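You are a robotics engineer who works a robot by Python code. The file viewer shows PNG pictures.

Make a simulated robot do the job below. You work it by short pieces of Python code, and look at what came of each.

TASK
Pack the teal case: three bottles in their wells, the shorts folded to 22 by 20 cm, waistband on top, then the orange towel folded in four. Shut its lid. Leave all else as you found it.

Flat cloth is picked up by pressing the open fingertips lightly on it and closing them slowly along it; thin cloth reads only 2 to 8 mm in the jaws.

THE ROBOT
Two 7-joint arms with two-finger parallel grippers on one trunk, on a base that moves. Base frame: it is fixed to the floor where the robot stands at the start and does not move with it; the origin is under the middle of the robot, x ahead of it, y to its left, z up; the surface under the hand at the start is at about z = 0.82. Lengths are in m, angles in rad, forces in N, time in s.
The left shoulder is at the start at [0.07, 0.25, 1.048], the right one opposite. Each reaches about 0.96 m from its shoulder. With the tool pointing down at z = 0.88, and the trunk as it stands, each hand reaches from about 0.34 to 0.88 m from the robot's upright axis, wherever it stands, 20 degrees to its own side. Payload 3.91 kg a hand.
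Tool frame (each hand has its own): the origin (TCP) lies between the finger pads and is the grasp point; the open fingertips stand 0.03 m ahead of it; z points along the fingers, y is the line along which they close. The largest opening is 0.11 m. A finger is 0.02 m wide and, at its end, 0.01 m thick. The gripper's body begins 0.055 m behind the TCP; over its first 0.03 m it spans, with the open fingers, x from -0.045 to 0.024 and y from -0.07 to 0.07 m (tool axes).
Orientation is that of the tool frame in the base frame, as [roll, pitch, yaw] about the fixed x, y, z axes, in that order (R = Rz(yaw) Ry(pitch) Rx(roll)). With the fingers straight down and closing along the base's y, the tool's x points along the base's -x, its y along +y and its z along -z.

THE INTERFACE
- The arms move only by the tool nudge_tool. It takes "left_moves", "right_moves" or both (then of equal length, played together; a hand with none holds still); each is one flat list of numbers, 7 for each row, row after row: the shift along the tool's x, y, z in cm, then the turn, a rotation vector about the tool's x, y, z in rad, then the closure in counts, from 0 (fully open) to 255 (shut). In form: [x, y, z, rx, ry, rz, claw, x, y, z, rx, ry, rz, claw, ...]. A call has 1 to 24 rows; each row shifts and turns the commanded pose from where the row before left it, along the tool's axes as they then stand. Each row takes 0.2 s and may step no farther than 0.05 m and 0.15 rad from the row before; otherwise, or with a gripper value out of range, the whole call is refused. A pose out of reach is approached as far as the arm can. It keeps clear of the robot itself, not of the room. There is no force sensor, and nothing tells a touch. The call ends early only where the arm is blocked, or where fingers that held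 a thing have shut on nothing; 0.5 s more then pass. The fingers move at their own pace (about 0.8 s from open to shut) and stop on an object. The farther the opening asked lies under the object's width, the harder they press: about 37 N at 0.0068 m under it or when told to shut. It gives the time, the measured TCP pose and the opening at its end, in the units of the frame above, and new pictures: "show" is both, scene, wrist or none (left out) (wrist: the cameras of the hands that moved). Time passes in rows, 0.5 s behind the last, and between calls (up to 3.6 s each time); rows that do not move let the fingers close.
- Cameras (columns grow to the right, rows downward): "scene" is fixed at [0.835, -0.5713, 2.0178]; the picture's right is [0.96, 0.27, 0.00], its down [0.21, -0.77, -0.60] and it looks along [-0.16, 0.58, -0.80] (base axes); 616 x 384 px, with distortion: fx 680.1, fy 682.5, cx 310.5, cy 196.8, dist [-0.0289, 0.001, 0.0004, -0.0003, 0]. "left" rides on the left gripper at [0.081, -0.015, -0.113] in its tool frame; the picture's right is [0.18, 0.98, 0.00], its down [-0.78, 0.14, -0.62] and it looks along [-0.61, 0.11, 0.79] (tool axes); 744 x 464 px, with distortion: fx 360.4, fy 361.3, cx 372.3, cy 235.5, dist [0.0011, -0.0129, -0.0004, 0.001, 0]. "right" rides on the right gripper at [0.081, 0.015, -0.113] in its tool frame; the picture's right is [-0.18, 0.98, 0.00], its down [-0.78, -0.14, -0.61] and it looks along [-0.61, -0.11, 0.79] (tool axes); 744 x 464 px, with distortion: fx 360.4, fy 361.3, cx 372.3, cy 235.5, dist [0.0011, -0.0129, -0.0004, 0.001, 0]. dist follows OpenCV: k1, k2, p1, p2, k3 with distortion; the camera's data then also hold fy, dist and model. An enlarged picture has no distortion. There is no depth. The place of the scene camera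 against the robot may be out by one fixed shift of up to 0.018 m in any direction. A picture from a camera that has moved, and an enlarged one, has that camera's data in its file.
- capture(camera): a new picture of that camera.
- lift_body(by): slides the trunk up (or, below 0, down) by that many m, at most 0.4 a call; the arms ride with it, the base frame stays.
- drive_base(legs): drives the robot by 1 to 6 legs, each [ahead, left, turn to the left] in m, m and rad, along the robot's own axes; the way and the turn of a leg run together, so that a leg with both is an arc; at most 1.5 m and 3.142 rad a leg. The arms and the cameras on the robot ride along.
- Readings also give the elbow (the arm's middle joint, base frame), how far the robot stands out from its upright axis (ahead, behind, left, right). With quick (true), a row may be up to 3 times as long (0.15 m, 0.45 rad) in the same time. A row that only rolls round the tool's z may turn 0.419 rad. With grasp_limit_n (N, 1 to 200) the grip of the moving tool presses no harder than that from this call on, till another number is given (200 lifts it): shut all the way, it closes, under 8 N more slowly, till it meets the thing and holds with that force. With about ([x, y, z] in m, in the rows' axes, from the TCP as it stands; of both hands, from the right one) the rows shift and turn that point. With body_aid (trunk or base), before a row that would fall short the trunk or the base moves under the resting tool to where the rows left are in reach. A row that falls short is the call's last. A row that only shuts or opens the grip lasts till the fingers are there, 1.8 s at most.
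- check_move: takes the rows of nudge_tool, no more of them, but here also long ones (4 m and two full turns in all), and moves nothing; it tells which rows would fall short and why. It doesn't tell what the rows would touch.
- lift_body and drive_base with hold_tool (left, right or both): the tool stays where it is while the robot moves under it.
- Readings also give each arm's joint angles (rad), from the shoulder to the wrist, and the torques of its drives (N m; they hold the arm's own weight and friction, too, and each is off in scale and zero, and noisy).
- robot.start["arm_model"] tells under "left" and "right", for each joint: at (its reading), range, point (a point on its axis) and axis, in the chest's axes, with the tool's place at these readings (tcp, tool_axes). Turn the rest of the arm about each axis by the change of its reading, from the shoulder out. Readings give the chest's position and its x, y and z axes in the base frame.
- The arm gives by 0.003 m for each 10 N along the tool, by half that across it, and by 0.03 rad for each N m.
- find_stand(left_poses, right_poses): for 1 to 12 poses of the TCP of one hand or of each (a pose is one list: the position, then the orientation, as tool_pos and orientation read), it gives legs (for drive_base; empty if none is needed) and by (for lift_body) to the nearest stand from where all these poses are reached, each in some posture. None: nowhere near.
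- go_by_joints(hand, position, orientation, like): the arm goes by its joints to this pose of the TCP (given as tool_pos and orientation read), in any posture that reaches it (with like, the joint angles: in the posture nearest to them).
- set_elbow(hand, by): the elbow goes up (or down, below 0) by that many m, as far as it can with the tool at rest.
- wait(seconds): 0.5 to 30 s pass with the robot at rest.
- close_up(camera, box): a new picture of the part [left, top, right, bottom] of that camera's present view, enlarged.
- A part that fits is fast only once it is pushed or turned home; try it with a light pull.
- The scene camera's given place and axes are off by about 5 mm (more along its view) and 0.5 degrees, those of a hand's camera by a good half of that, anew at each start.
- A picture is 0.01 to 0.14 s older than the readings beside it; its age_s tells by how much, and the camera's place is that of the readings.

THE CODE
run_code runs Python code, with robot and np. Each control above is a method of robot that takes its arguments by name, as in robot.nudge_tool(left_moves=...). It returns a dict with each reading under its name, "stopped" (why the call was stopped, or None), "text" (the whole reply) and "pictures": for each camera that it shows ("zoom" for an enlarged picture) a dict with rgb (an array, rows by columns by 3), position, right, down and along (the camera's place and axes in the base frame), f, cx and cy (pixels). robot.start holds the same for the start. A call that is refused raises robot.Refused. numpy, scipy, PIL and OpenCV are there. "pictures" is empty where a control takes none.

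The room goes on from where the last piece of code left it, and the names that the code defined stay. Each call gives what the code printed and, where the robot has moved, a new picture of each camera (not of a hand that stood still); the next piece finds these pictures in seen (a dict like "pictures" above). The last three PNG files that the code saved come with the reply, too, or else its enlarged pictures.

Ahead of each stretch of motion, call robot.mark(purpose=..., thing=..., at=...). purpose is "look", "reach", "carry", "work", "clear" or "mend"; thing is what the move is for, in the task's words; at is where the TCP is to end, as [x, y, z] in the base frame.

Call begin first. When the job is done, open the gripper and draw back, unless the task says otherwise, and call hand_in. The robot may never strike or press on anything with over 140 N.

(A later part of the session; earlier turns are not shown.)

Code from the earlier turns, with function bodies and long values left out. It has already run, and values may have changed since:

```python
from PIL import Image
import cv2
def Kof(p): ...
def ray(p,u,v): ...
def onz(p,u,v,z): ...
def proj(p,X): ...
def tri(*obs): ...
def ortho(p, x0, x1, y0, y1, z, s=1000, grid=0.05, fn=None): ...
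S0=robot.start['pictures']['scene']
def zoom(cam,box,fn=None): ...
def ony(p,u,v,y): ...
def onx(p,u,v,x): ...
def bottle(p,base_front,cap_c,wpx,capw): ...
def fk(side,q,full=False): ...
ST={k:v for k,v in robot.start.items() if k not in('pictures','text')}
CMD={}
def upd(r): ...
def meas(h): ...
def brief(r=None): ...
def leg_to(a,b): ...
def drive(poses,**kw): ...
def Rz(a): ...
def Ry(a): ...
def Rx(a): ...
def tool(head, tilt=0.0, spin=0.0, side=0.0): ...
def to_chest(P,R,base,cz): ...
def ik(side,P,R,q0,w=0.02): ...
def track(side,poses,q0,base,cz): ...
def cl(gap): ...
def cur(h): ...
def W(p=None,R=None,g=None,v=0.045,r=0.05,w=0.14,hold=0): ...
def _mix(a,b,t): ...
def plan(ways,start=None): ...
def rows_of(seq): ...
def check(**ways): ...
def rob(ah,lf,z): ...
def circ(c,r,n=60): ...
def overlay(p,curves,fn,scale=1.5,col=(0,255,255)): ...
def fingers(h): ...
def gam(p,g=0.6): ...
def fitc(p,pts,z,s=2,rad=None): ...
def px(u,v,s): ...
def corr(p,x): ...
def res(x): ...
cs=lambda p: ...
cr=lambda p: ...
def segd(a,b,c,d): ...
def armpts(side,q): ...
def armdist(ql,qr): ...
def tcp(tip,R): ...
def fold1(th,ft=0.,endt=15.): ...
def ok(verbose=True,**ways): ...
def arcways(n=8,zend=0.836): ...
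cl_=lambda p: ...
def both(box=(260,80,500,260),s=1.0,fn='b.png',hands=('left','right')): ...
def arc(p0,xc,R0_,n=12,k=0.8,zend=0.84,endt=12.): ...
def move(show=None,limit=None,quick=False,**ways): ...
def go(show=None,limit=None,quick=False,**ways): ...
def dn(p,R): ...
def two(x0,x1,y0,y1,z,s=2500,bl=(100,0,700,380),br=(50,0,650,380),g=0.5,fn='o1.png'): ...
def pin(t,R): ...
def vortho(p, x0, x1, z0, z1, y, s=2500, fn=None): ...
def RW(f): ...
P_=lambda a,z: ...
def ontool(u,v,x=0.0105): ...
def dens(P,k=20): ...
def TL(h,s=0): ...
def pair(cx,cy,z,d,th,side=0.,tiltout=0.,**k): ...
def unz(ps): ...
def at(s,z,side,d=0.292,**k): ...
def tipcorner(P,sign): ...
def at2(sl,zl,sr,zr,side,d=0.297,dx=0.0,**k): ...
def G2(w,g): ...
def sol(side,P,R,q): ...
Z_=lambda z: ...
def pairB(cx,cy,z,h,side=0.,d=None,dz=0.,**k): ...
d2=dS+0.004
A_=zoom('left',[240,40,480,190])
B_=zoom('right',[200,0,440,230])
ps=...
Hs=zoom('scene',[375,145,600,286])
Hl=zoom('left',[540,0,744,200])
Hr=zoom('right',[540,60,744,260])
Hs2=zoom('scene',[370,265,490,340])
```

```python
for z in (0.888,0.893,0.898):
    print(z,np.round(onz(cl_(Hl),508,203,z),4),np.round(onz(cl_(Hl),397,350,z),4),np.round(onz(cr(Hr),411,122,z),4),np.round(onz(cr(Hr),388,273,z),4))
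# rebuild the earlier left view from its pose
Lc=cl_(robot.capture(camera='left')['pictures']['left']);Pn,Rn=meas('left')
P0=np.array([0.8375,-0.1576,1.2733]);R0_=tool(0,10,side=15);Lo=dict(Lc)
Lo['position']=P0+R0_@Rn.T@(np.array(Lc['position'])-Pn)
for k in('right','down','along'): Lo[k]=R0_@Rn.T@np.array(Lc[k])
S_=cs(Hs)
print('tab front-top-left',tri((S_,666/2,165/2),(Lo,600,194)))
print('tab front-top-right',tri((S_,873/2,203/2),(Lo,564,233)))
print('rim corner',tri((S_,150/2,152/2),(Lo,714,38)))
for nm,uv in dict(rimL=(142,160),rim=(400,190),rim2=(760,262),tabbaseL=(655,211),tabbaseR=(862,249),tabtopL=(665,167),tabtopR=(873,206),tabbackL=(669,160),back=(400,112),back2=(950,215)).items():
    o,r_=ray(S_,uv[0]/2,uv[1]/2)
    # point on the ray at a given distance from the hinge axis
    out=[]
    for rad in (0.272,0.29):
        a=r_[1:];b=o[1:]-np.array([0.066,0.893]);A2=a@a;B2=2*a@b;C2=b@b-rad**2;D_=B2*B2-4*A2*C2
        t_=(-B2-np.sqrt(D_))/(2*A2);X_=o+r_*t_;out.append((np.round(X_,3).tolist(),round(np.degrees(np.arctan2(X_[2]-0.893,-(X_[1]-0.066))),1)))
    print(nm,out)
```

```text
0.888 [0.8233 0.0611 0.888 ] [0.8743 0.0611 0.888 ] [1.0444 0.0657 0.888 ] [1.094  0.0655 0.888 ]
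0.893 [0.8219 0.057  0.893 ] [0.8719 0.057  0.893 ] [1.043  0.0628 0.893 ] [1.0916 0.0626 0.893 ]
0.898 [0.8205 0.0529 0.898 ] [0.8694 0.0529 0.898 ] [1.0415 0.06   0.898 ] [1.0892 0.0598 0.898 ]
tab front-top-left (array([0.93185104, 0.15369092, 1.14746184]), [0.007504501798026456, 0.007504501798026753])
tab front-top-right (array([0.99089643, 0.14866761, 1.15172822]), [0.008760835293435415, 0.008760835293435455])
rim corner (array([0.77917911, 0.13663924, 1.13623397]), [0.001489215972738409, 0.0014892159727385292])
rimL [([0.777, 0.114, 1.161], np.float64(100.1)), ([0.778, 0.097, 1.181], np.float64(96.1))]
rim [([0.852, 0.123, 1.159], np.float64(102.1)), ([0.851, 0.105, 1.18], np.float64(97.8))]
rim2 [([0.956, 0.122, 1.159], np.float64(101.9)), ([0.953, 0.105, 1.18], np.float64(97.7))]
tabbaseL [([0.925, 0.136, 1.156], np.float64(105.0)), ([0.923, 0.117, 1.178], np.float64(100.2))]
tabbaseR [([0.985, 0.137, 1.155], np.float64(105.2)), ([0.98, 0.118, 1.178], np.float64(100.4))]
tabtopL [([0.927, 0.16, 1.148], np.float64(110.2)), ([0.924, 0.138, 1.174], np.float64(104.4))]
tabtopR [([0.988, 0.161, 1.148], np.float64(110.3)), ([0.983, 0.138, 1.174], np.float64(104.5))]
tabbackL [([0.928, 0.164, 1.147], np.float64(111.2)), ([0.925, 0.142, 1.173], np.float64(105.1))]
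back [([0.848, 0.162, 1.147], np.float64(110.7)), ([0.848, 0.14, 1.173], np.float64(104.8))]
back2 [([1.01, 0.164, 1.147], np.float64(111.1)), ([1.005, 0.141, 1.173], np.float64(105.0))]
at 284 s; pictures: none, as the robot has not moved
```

```python
HY,HZ=0.0635,0.892
def lidpt(a,u,w,x=0.957):
    a=np.radians(a);return np.array([x,HY-u*np.cos(a)+w*np.sin(a),HZ+u*np.sin(a)+w*np.cos(a)])
Rh=tool(0,side=-7)
hov=lidpt(102,0.315,0.0165);print(hov)
base=tuple(ST['robot x, y, heading']);cz=ST['chest position'][2]
seq=[(tcp(hov,Rh),Rh)]+[(tcp(lidpt(a,0.279,0.0165),tool(0,side=s_)),tool(0,side=s_)) for a,s_ in [(102,-7),(80,10),(60,28),(40,46),(20,63),(0,80)]]
track('right',seq,ST['right_joint angles'],base,cz)
ways=dict(right=[W([0.985,-0.02,1.22],tool(0,-3,side=-2),g=0.03,r=0.07),W(*seq[0],g=0.024)],left=[W([0.72,-0.15,1.06],tool(0,20)),W([0.60,-0.17,1.04],tool(0,32),g=0.11)])
ok(right=ways['right']+[W(*s_) for s_ in seq[1:]])
robot.mark(purpose='reach',thing='the lid',at=list(map(float,seq[1][0])))
go(**ways)
Zr=zoom('right',[200,0,560,225]);Image.fromarray(gam(Zr,0.6)['rgb']).save('r.png')
```

```text
[0.957      0.14513162 1.19668595]
   [0.96 0.15 1.23] q [ 1.89  0.51 -1.9   0.86 -1.23  1.75 -1.38] err 0.000 margin 0.26 elbow [ 1.01 -0.19  1.39]
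   [0.96 0.14 1.19] q [ 1.85  0.55 -1.88  0.94 -1.26  1.7  -1.34] err 0.000 margin 0.31 elbow [ 1.02 -0.2   1.37]
   [0.96 0.03 1.2 ] q [ 1.87  0.99 -1.71  1.68 -1.49  1.52 -1.01] err 0.000 margin 0.49 elbow [ 1.14 -0.33  1.35]
   [ 0.96 -0.08  1.17] q [ 1.58  1.35 -1.41  2.19 -1.79  1.34 -0.84] err 0.000 margin 0.33 elbow [ 1.18 -0.45  1.28]
   [ 0.96 -0.16  1.1 ] q [ 1.13  1.7  -1.32  2.51 -2.35  0.86 -0.57] err 0.000 margin 0.00 elbow [ 1.18 -0.59  1.3 ]
   [ 0.96 -0.22  1.02] q [ 2.04  2.15 -2.57  2.51 -2.86  0.51 -0.77] err 0.011 margin 0.00 elbow [ 1.1  -0.73  1.17]
   [ 0.96 -0.25  0.91] q [ 0.18  1.46 -1.45  2.21 -1.34 -1.13 -2.36] err 0.000 margin 0.30 elbow [ 1.18 -0.55  1.22]
22 rows; right hand would fall short: row 17, 18, 19, 20, 21, 22 (row 17: joint 4 at its end (1 is at the shoulder); short by 0.017 m and 0.052 rad; another posture of the arm reaches the last pose; with body_aid the robot looks for a place from which the rows are in reach)
10 rows right [0.9575 0.1485 1.2264] err mm [ 0.5 -0.3 -0.1] rot [-0.002  0.005 -0.002] gap 0.0236 q [ 1.9   0.54 -1.87  0.91 -1.24  1.76 -1.35] elb [ 1.02 -0.2   1.39]
10 rows left [ 0.6011 -0.1703  1.0403] err mm [ 1.1 -0.3  0.3] rot [ 0.001  0.001 -0.001] gap 0.1099 q [ 1.44  0.55 -1.7   2.31  1.16 -0.98  0.39] elb [ 0.14 -0.08  1.23]
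at 287 s; pictures: scene, right, left, r.png
```

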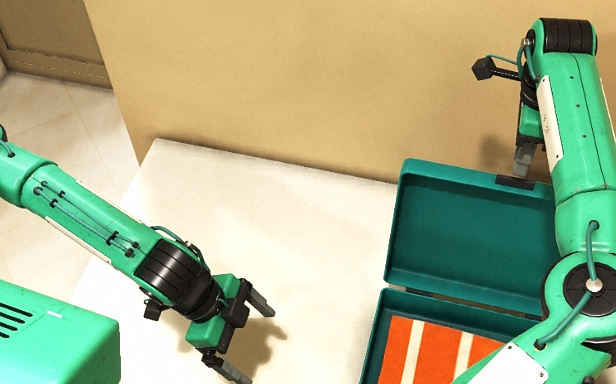

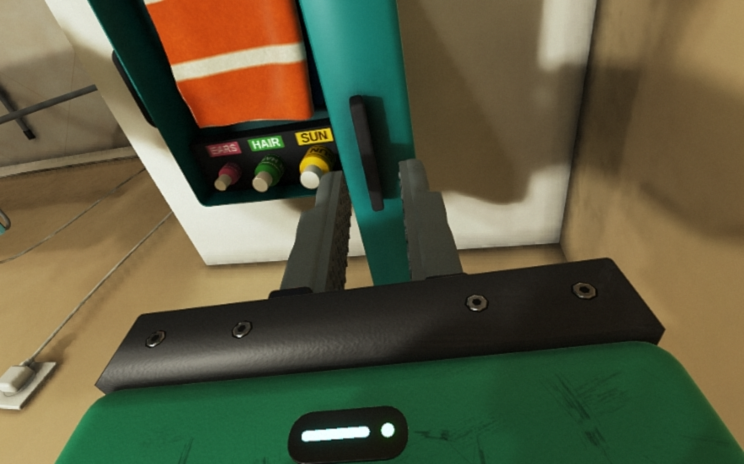

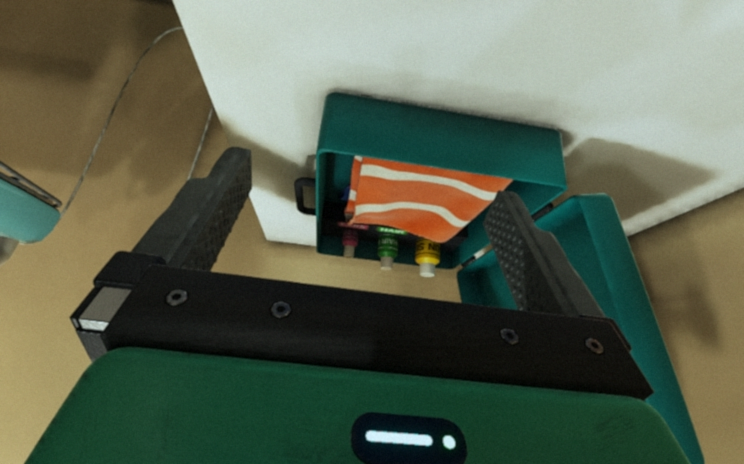

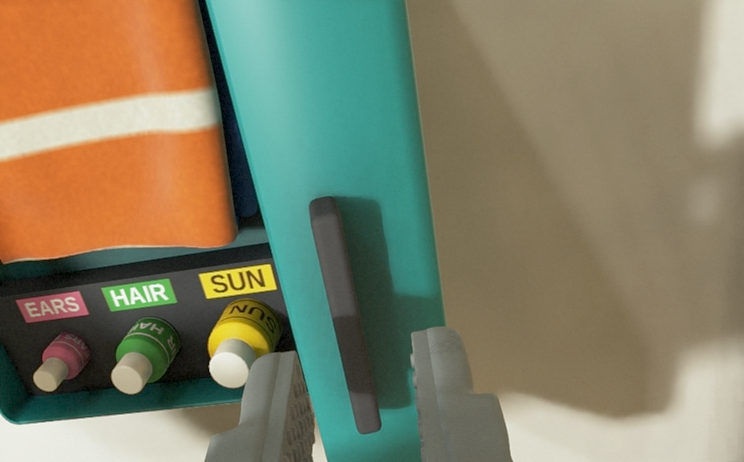

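```python
Rz_=cr(Zr)
print('tab top left', tri((S_,667/2,163/2),(Rz_,323,215)))
print('tab top right',tri((S_,874/2,202/2),(Rz_,369,430)))
def lidc(X,a=102):
    a=np.radians(a);d=X[1:]-[HY,HZ];return round(X[0],4),round(d@[-np.cos(a),np.sin(a)],4),round(d@[np.sin(a),np.cos(a)],4)
for nm,uv,x in [('topLf',(311,217),0.927),('topLb',(337,214),0.927),('baseLf',(310,200),0.927),('baseLb',(335,196),0.927),('topRf',(359,433),0.987),('topRb',(381,430),0.987)]:
    X_=onx(Rz_,*uv,x);print(nm,np.round(X_,4),lidc(X_))
A_=zoom('left',[270,120,390,270]);Image.fromarray(gam(A_,0.55)['rgb']).save('l.png')
for czz in (1.38,1.45):
    print(czz);track('right',seq,ST['right_joint angles'],base,czz)
```

```text
tab top left (array([0.92567489, 0.13906202, 1.17502886]), [0.0011624809650052754, 0.0011624809650056349])
tab top right (array([0.9835749 , 0.13931701, 1.17516057]), [0.0007153969171278786, 0.000715396917127683])
topLf [0.927  0.1364 1.1748] (np.float64(0.927), np.float64(0.2918), np.float64(0.0125))
topLb [0.927  0.1424 1.1754] (np.float64(0.927), np.float64(0.2936), np.float64(0.0182))
baseLf [0.927  0.134  1.1622] (np.float64(0.927), np.float64(0.279), np.float64(0.0128))
baseLb [0.927  0.14   1.1621] (np.float64(0.927), np.float64(0.2801), np.float64(0.0187))
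topRf [0.987  0.1359 1.1723] (np.float64(0.987), np.float64(0.2892), np.float64(0.0126))
topRb [0.987  0.142  1.1717] (np.float64(0.987), np.float64(0.2899), np.float64(0.0186))
1.38
   [0.96 0.15 1.23] q [ 1.73  0.55 -1.83  0.94 -1.33  1.63 -1.34] err 0.000 margin 0.38 elbow [ 1.02 -0.19  1.43]
   [0.96 0.14 1.19] q [ 1.68  0.58 -1.81  0.99 -1.37  1.59 -1.31] err 0.000 margin 0.42 elbow [ 1.03 -0.2   1.41]
   [0.96 0.03 1.2 ] q [ 1.64  1.01 -1.64  1.72 -1.64  1.4  -0.99] err 0.000 margin 0.60 elbow [ 1.14 -0.33  1.39]
   [ 0.96 -0.08  1.17] q [ 1.24  1.35 -1.33  2.19 -2.02  1.18 -0.79] err 0.000 margin 0.32 elbow [ 1.18 -0.46  1.35]
   [ 0.96 -0.16  1.1 ] q [ 0.74  1.6  -1.29  2.42 -2.82  0.76 -0.3 ] err 0.000 margin 0.04 elbow [ 1.18 -0.55  1.38]
   [ 0.96 -0.22  1.02] q [ 1.86  1.96 -2.57  2.34 -2.86  0.3  -0.68] err 0.044 margin 0.00 elbow [ 1.14 -0.69  1.32]
   [ 0.96 -0.25  0.91] q [ 0.07  1.25 -1.39  1.93 -1.44 -1.12 -2.28] err 0.000 margin 0.59 elbow [ 1.16 -0.55  1.24]
1.45
   [0.96 0.15 1.23] q [ 1.61  0.56 -1.78  0.94 -1.4   1.56 -1.34] err 0.000 margin 0.45 elbow [ 1.02 -0.19  1.46]
   [0.96 0.14 1.19] q [ 1.55  0.57 -1.75  0.97 -1.44  1.52 -1.32] err 0.000 margin 0.49 elbow [ 1.03 -0.19  1.44]
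   [0.96 0.03 1.2 ] q [ 1.47  1.01 -1.6   1.71 -1.74  1.32 -0.98] err 0.000 margin 0.69 elbow [ 1.14 -0.33  1.43]
   [ 0.96 -0.08  1.17] q [ 1.02  1.32 -1.29  2.15 -2.18  1.07 -0.76] err 0.000 margin 0.36 elbow [ 1.18 -0.46  1.39]
   [ 0.96 -0.16  1.1 ] q [-0.41  0.58  0.2   2.32 -2.6   1.09 -1.43] err 0.000 margin 0.20 elbow [ 0.99 -0.65  1.14]
   [ 0.96 -0.22  1.02] q [-0.66  0.24  0.31  2.14 -2.29  0.5  -2.11] err 0.000 margin 0.37 elbow [ 0.86 -0.75  1.13]
   [ 0.96 -0.25  0.91] q [-0.33  1.01 -0.85  1.7  -1.7  -0.9  -2.18] err 0.000 margin 0.81 elbow [ 1.11 -0.61  1.23]
at 287 s; pictures: l.png
```

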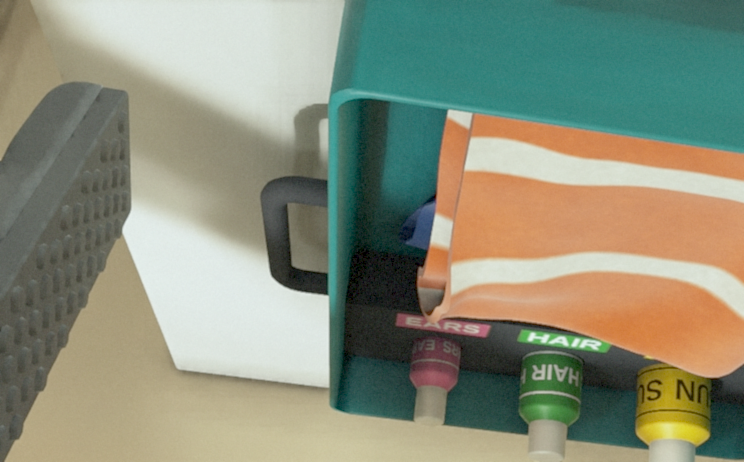

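```python
def lidseq(sides,tilt=0,angs=(102,80,60,40,20,0),u=0.281):
    return [(tcp(lidpt(a,u,0.0155,0.955),tool(0,tilt*min(1,(102-a)/40),side=s_)),tool(0,tilt*min(1,(102-a)/40),side=s_)) for a,s_ in zip(angs,sides)]
for sides,tilt in [((-7,8,22,32,40,45),0),((-7,8,22,28,32,35),0),((-7,8,22,32,42,50),-15),((-7,8,24,38,52,65),-25)]:
    print(sides,tilt);sq=lidseq(sides,tilt);track('right',sq,ST['right_joint angles'],base,cz);ok(right=[W(*s_) for s_ in sq])
```

```text
(-7, 8, 22, 32, 40, 45) 0
   [0.96 0.14 1.19] q [ 1.85  0.55 -1.89  0.95 -1.25  1.7  -1.34] err 0.000 margin 0.31 elbow [ 1.02 -0.2   1.37]
   [0.96 0.03 1.2 ] q [ 1.89  0.97 -1.73  1.66 -1.46  1.54 -1.02] err 0.000 margin 0.47 elbow [ 1.13 -0.32  1.35]
   [ 0.96 -0.07  1.17] q [ 1.67  1.3  -1.49  2.13 -1.7   1.42 -0.86] err 0.000 margin 0.38 elbow [ 1.18 -0.44  1.29]
   [ 0.96 -0.16  1.11] q [ 1.1   1.59 -1.13  2.44 -1.99  1.14 -0.75] err 0.000 margin 0.08 elbow [ 1.19 -0.55  1.28]
   [ 0.96 -0.21  1.03] q [ 1.16  1.74 -1.65  2.51 -2.54  0.76 -0.53] err 0.008 margin 0.00 elbow [ 1.17 -0.61  1.3 ]
   [ 0.96 -0.24  0.93] q [ 1.82  1.81 -2.57  2.42 -2.86  0.62 -0.51] err 0.013 margin 0.00 elbow [ 1.16 -0.64  1.24]
14 rows; right hand would fall short: row 10, 11, 12 (row 10: joint 4 at its end (1 is at the shoulder); short by 0.01 m and 0.017 rad; another posture of the arm reaches the last pose; with body_aid the robot looks for a place from which the rows are in reach)
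(-7, 8, 22, 28, 32, 35) 0
   [0.96 0.14 1.19] q [ 1.85  0.55 -1.89  0.95 -1.25  1.7  -1.34] err 0.000 margin 0.31 elbow [ 1.02 -0.2   1.37]
   [0.96 0.03 1.2 ] q [ 1.89  0.97 -1.73  1.66 -1.46  1.54 -1.02] err 0.000 margin 0.47 elbow [ 1.13 -0.32  1.35]
   [ 0.96 -0.07  1.17] q [ 1.67  1.3  -1.49  2.13 -1.7   1.42 -0.86] err 0.000 margin 0.38 elbow [ 1.18 -0.44  1.29]
   [ 0.96 -0.16  1.11] q [ 1.16  1.55 -1.16  2.41 -1.91  1.22 -0.78] err 0.000 margin 0.11 elbow [ 1.19 -0.53  1.28]
   [ 0.96 -0.21  1.03] q [ 0.85  1.7  -1.26  2.51 -2.33  0.89 -0.6 ] err 0.001 margin 0.00 elbow [ 1.18 -0.58  1.31]
   [ 0.96 -0.23  0.93] q [ 1.34  1.63 -2.11  2.43 -2.86  0.76 -0.33] err 0.000 margin 0.00 elbow [ 1.18 -0.57  1.27]
14 rows; right hand would fall short: row 11 (row 11: joint 4 at its end (1 is at the shoulder); short by 0.009 m and 0.0 rad; another posture of the arm reaches the last pose; with body_aid the robot looks for a place from which the rows are in reach)
(-7, 8, 22, 32, 42, 50) -15
   [0.96 0.14 1.19] q [ 1.85  0.55 -1.89  0.95 -1.25  1.7  -1.34] err 0.000 margin 0.31 elbow [ 1.02 -0.2   1.37]
   [0.96 0.03 1.2 ] q [ 1.84  1.01 -1.67  1.62 -1.36  1.5  -1.07] err 0.000 margin 0.50 elbow [ 1.14 -0.33  1.34]
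   [ 0.96 -0.07  1.17] q [ 1.51  1.38 -1.33  2.06 -1.49  1.27 -0.96] err 0.000 margin 0.45 elbow [ 1.18 -0.47  1.28]
   [ 0.96 -0.16  1.11] q [ 1.    1.69 -1.08  2.35 -1.71  0.87 -0.89] err 0.000 margin 0.16 elbow [ 1.18 -0.58  1.3 ]
   [ 0.96 -0.22  1.02] q [ 1.17  1.83 -1.7   2.46 -2.38  0.47 -0.56] err 0.000 margin 0.05 elbow [ 1.17 -0.64  1.31]
   [ 0.96 -0.24  0.93] q [ 1.79  1.9  -2.57  2.34 -2.86  0.31 -0.42] err 0.010 margin 0.00 elbow [ 1.15 -0.67  1.24]
14 rows; right hand would fall short: row 14 (row 14: joint 3, 5 at its end (1 is at the shoulder); short by 0.022 m and 0.035 rad; another posture of the arm reaches the last pose; with body_aid the robot looks for a place from which the rows are in reach)
(-7, 8, 24, 38, 52, 65) -25
   [0.96 0.14 1.19] q [ 1.85  0.55 -1.89  0.95 -1.25  1.7  -1.34] err 0.000 margin 0.31 elbow [ 1.02 -0.2   1.37]
   [0.96 0.03 1.2 ] q [ 1.8   1.03 -1.63  1.6  -1.29  1.48 -1.11] err 0.000 margin 0.53 elbow [ 1.14 -0.34  1.33]
   [ 0.97 -0.08  1.17] q [ 1.38  1.43 -1.23  2.03 -1.35  1.14 -1.04] err 0.000 margin 0.48 elbow [ 1.19 -0.49  1.27]
   [ 0.96 -0.16  1.11] q [ 0.91  1.78 -1.12  2.34 -1.58  0.57 -0.98] err 0.000 margin 0.18 elbow [ 1.17 -0.61  1.33]
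   [ 0.96 -0.22  1.02] q [ 1.69  1.95 -2.24  2.43 -2.39  0.29 -0.64] err 0.000 margin 0.09 elbow [ 1.14 -0.69  1.25]
   [ 0.96 -0.24  0.92] q [ 1.79  2.04 -2.57  2.29 -2.86  0.03 -0.4 ] err 0.035 margin 0.00 elbow [ 1.13 -0.72  1.23]
14 rows; right hand would fall short: row 13, 14 (row 13: joint 3, 5 at its end (1 is at the shoulder); short by 0.038 m and 0.087 rad; another posture of the arm reaches the last pose; with body_aid the robot looks for a place from which the rows are in reach)
at 287 s; pictures: scene
```

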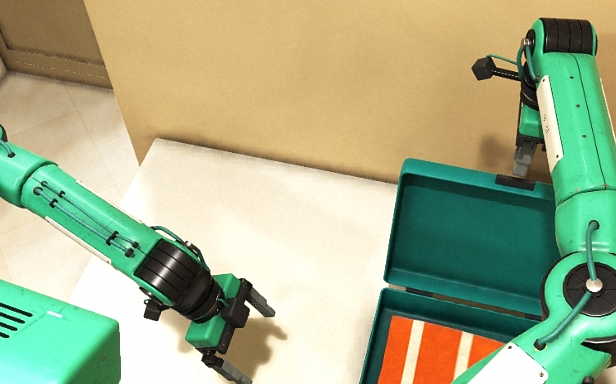

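```python
def LW(a,side,g,u=0.2818,w=0.0155,tilt=0.,**k):
    R=tool(0,tilt,side=side);return W(tcp(lidpt(a,u,w,0.955),R),R,g=g,**k)
ws=[LW(102,-8,0.018,v=0.012,r=0)]+[LW(a,-8+(102-a)*25/34,0.018,v=0.018,r=0.02) for a in np.linspace(102,68,8)[1:]]
robot.mark(purpose='work',thing='the lid',at=list(map(float,ws[-1]['p'])))
go(right=ws)
Zr=zoom('right',[250,60,510,222]);Image.fromarray(gam(Zr,0.6)['rgb']).save('r.png')
r=robot.capture(camera='left');Image.fromarray(gam(r['pictures']['left'],0.6)['rgb']).save('l.png')
```

```text
16 rows right [ 0.955  -0.0366  1.1882] err mm [ 0.  -0.1  0.4] rot [-0.     0.003 -0.001] gap 0.0176 q [ 2.02  1.18 -1.85  1.99 -1.55  1.39 -0.89] elb [ 1.17 -0.4   1.35]
at 290 s; pictures: scene, right, r.png, l.png
```

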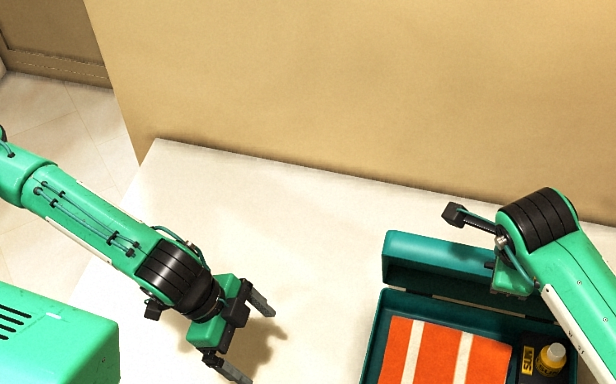

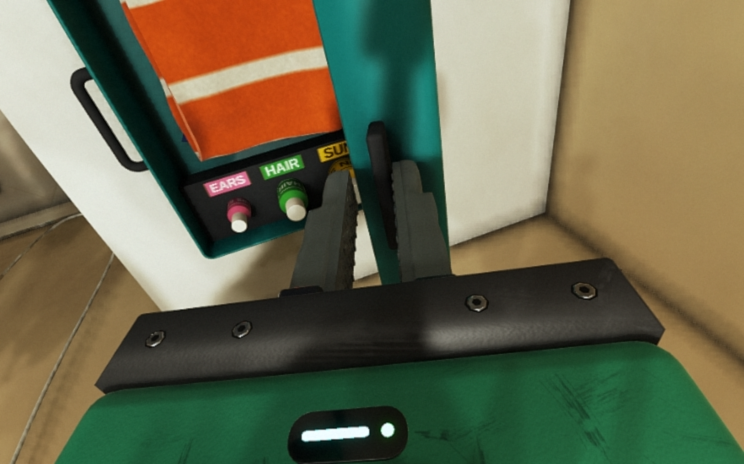

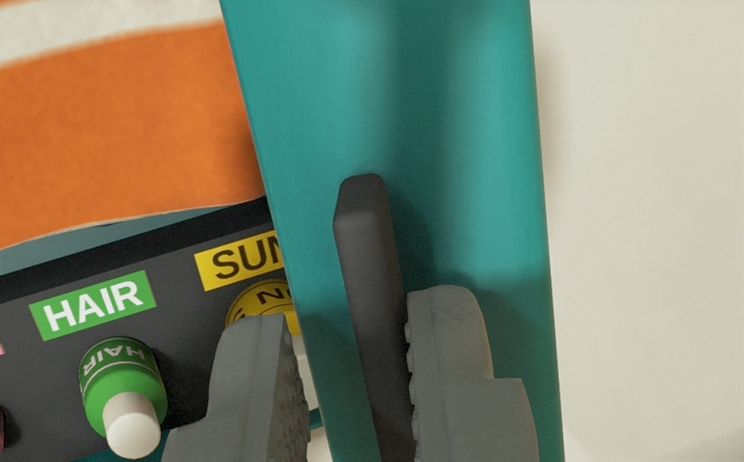

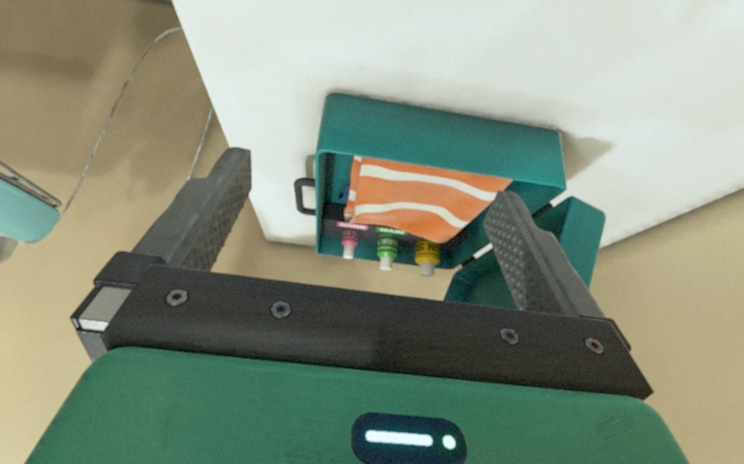

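```python
def ramp(a,side,play=0.002,ul=0.2825,depth=0.04,**k):
    ph=np.radians(90-a-side);wl=0.0115-0.003/np.cos(ph)-(0.292-ul)*np.tan(ph)
    g=(depth+play-wl)/np.cos(ph)
    return LW(a,side,g,u=ul-g/2*np.sin(ph),w=wl+g/2*np.cos(ph),**k)
w_open=ramp(68,15,play=0.012,v=0.006,r=0.004)
ws=[w_open,ramp(68.5,3,play=0.007,v=0.008,w=0.07,r=0.004)]
for a in np.linspace(68,3,14)[1:]:
    ws.append(ramp(a,3+(68-a)*31/65,v=0.018 if a>12 else 0.012,r=0.02))
print([round(w['g'],3) for w in ws])
robot.mark(purpose='work',thing='the lid',at=list(map(float,ws[-1]['p'])))
go(right=ws)
Zr=zoom('right',[130,20,630,332]);Image.fromarray(gam(Zr,0.6)['rgb']).save('r.png')
A_=zoom('left',[270,70,600,290]);Image.fromarray(gam(A_,0.55)['rgb']).save('l.png')
```

```text
Traceback (most recent call last):
  File "code124", line 6, in <module>
    ws=[w_open,ramp(68.5,3,play=0.007,v=0.008,w=0.07,r=0.004)]
               ~~~~^^^^^^^^^^^^^^^^^^^^^^^^^^^^^^^^^^^^^^^^^^
  File "code124", line 4, in ramp
    return LW(a,side,g,u=ul-g/2*np.sin(ph),w=wl+g/2*np.cos(ph),**k)
TypeError: LW() got multiple values for keyword argument 'w'
at 290 s; pictures: none, as the robot has not moved
```

```python
ws=[ramp(68,15,play=0.012,v=0.006,r=0.004),ramp(68.5,3,play=0.007,v=0.008,r=0.004)]
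ws[1]['w']=0.07
for a in np.linspace(68,3,14)[1:]:
    ws.append(ramp(a,3+(68-a)*31/65,v=0.018 if a>12 else 0.012,r=0.02))
print([round(w['g'],3) for w in ws])
robot.mark(purpose='work',thing='the lid',at=list(map(float,ws[-1]['p'])))
go(right=ws)
Zr=zoom('right',[130,20,630,332]);Image.fromarray(gam(Zr,0.6)['rgb']).save('r.png')
A_=zoom('left',[270,70,600,290]);Image.fromarray(gam(A_,0.55)['rgb']).save('l.png')
```

```text
[np.float64(0.045), np.float64(0.044), np.float64(0.04), np.float64(0.042), np.float64(0.043), np.float64(0.045), np.float64(0.047), np.float64(0.05), np.float64(0.052), np.float64(0.055), np.float64(0.059), np.float64(0.063), np.float64(0.068), np.float64(0.073), np.float64(0.08)]
25 rows right [ 0.9546 -0.2035  0.9483] err mm [-0.4 -0.9  0.4] rot [-0.002  0.003  0.002] gap 0.0784 q [ 1.54  1.6  -2.2   2.43 -2.69  0.81 -0.42] elb [ 1.18 -0.55  1.27]
at 296 s; pictures: scene, right, r.png, l.png
```

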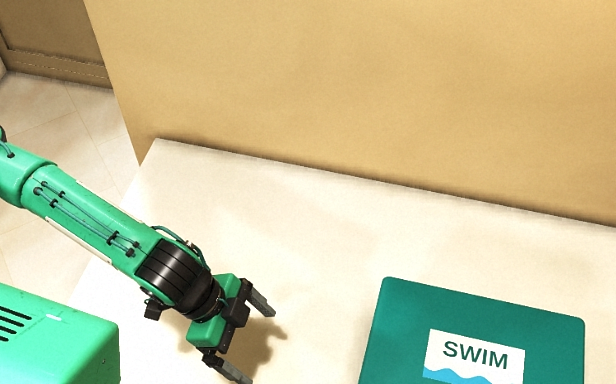

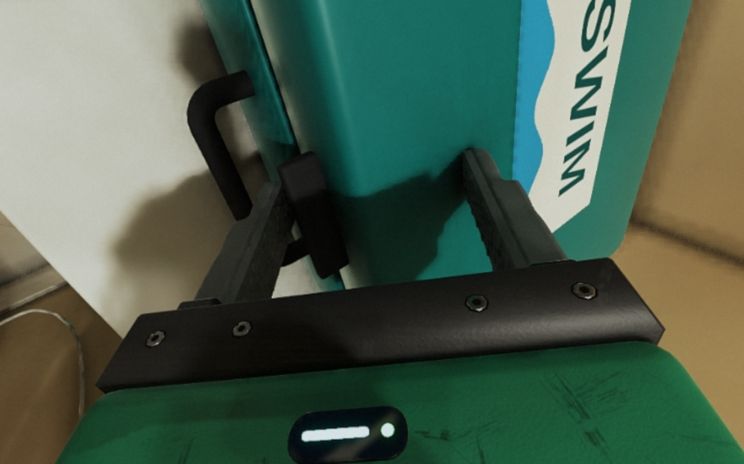

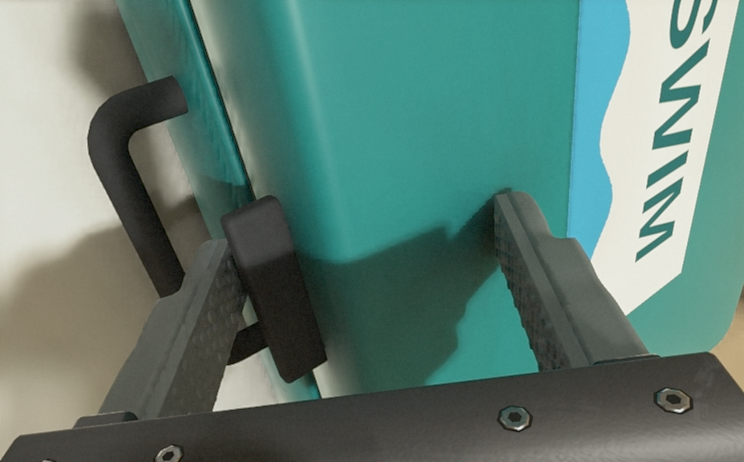

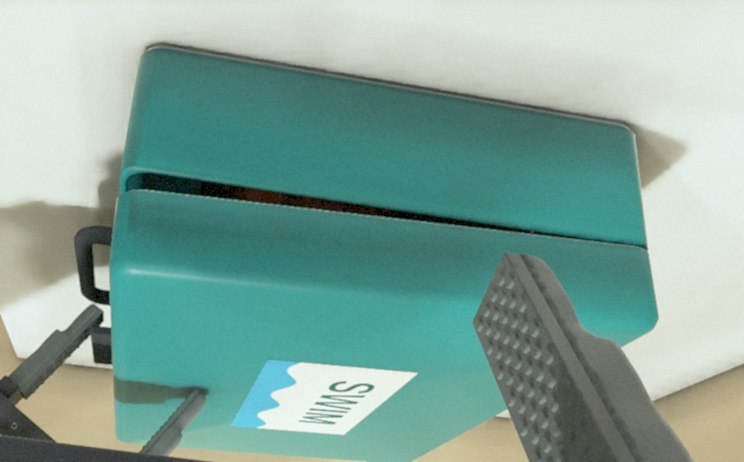

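```python
Pm,Rm=meas('right');cax=Rm[:,1]*np.sign(Rm[2,1]);up=Pm+0.03*Rm[:,2]+cax*ST['right_finger_gap']/2;print(up)
def byupper(p,side,g,**k):
    R=tool(0,side=side);c_=R[:,1]*np.sign(R[2,1]);return W(tcp(np.array(p)-c_*g/2,R),R,g=g,**k)
print(ST['right_joint torques'])
ws=[byupper([0.955,up[1]-0.002,up[2]-0.009],31,0.09,v=0.005,r=0.002),byupper([0.955,up[1]-0.003,up[2]-0.018],30,0.09,v=0.003)]
robot.mark(purpose='work',thing='the lid',at=list(map(float,ws[-1]['p'])))
go(right=ws)
print(ST['right_joint torques'])
Pm,Rm=meas('right');cax=Rm[:,1]*np.sign(Rm[2,1]);print(Pm+0.03*Rm[:,2]+cax*ST['right_finger_gap']/2)
A_=zoom('left',[290,100,470,212]);Image.fromarray(gam(A_,0.55)['rgb']).save('l.png')
```

```text
[ 0.95451241 -0.15423147  0.94525961]
[7.23, 3.41, 9.89, 4.84, -0.37, -0.48, 0.07]
7 rows right [ 0.9541 -0.2102  0.9382] err mm [-0.9  1.   7.5] rot [ 0.032 -0.004 -0.006] gap 0.0899 q [ 1.51  1.59 -2.2   2.42 -2.68  0.83 -0.41] elb [ 1.19 -0.55  1.27]
[-2.62, 1.58, -1.26, 3.04, 1.5, 0.37, 0.11]
[ 0.95440919 -0.1561885   0.93642111]
at 298 s; pictures: scene, right, l.png
```

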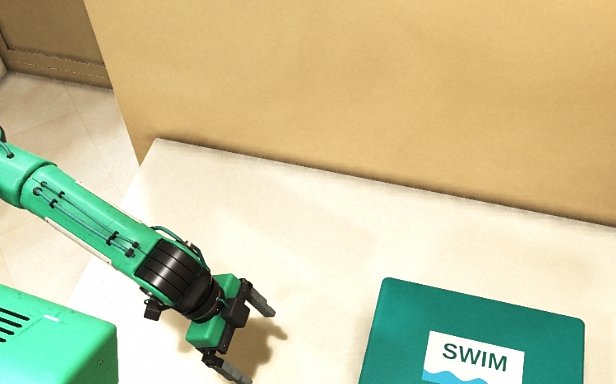

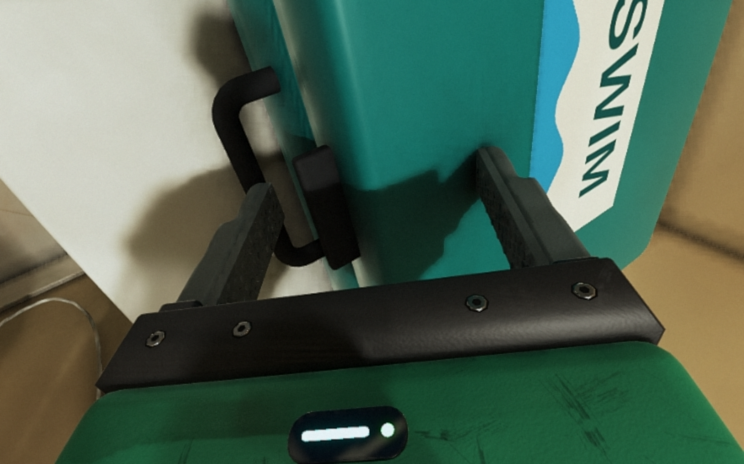

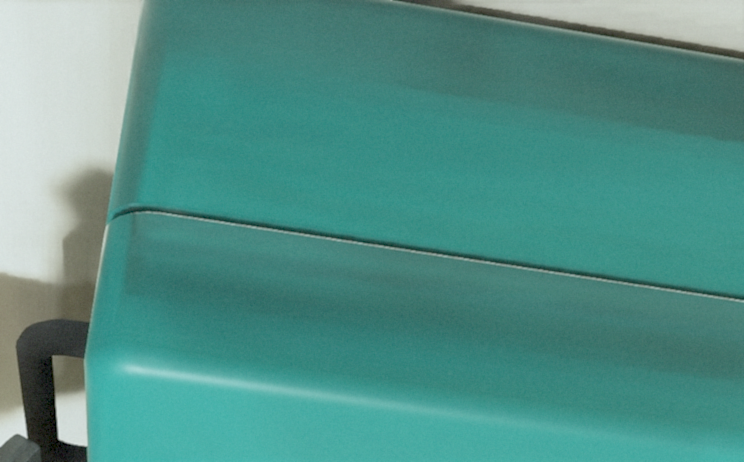

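```python
Pc,Rc=CMD['right']
p1=Pc-Rc[:,2]*0.05+[0,-0.003,0.004];p2=np.array([0.96,-0.22,1.08])
robot.mark(purpose='clear',thing='the lid',at=list(map(float,p2)))
go(right=[W(p1,tool(0,side=24),g=0.10,v=0.018,r=0.02),W(p2,tool(0,side=8),g=0.11,v=0.035)])
A_=zoom('left',[280,70,600,270]);Image.fromarray(gam(A_,0.55)['rgb']).save('l.png')
B_=zoom('left',[295,125,395,187]);Image.fromarray(gam(B_,0.55)['rgb']).save('z.png')
r=robot.capture(camera='scene');Sn=r['pictures']['scene']
Image.fromarray(np.vstack([S0['rgb'],Sn['rgb']])).save('s.png')
```

```text
7 rows right [ 0.9596 -0.2195  1.0797] err mm [-0.4  0.5 -0.3] rot [-0.     0.002 -0.002] gap 0.1082 q [ 1.73  1.58 -1.76  2.42 -1.69  1.44 -0.84] elb [ 1.19 -0.54  1.28]
at 300 s; pictures: scene, right, l.png, z.png, s.png
```

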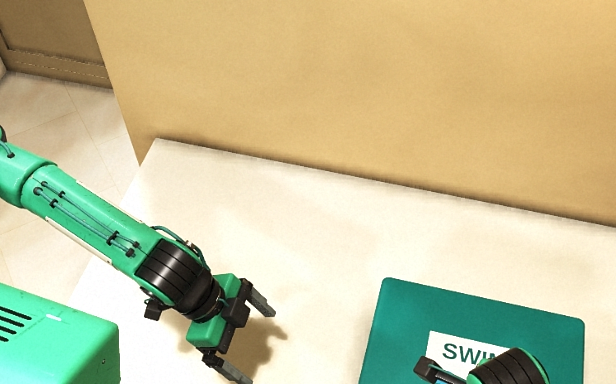

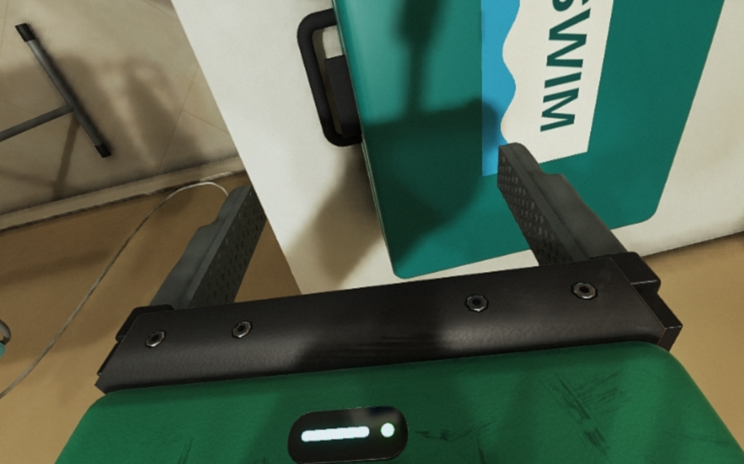

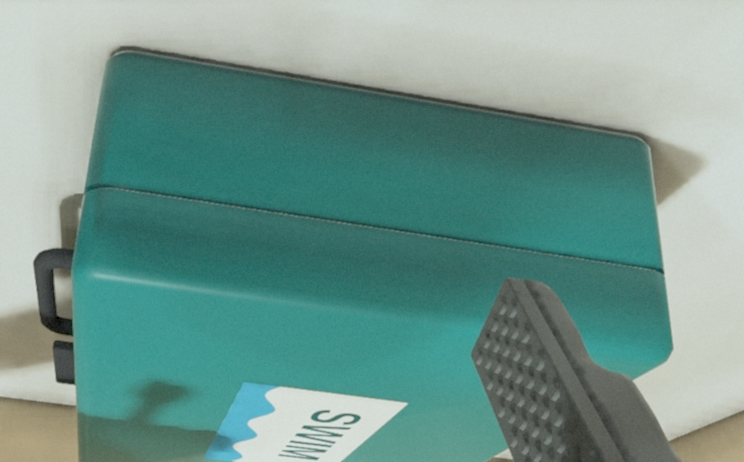

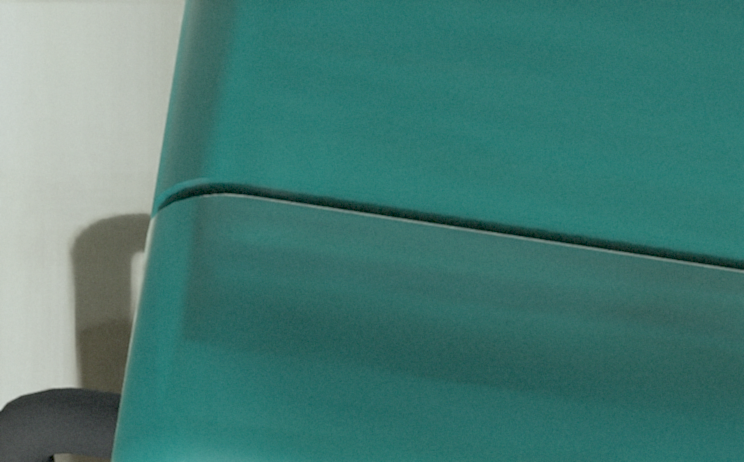

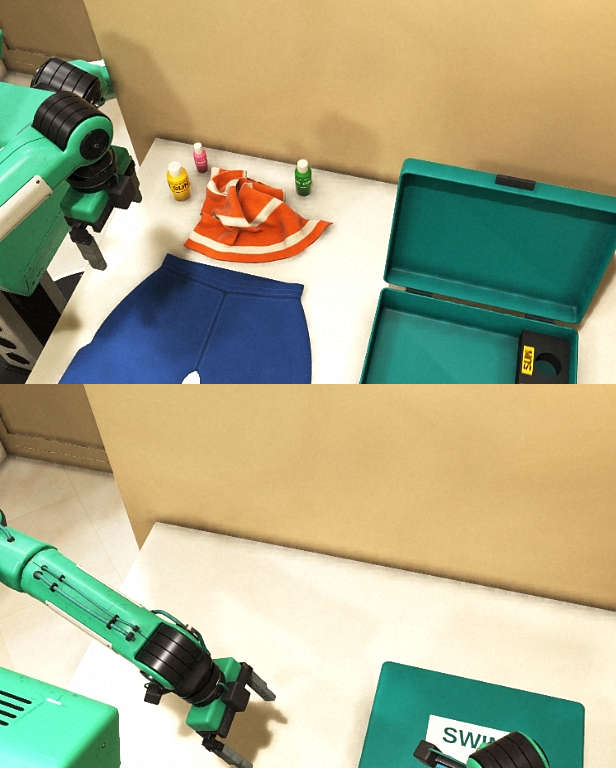

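Request:
hand_in()

```text
Handed in.
```

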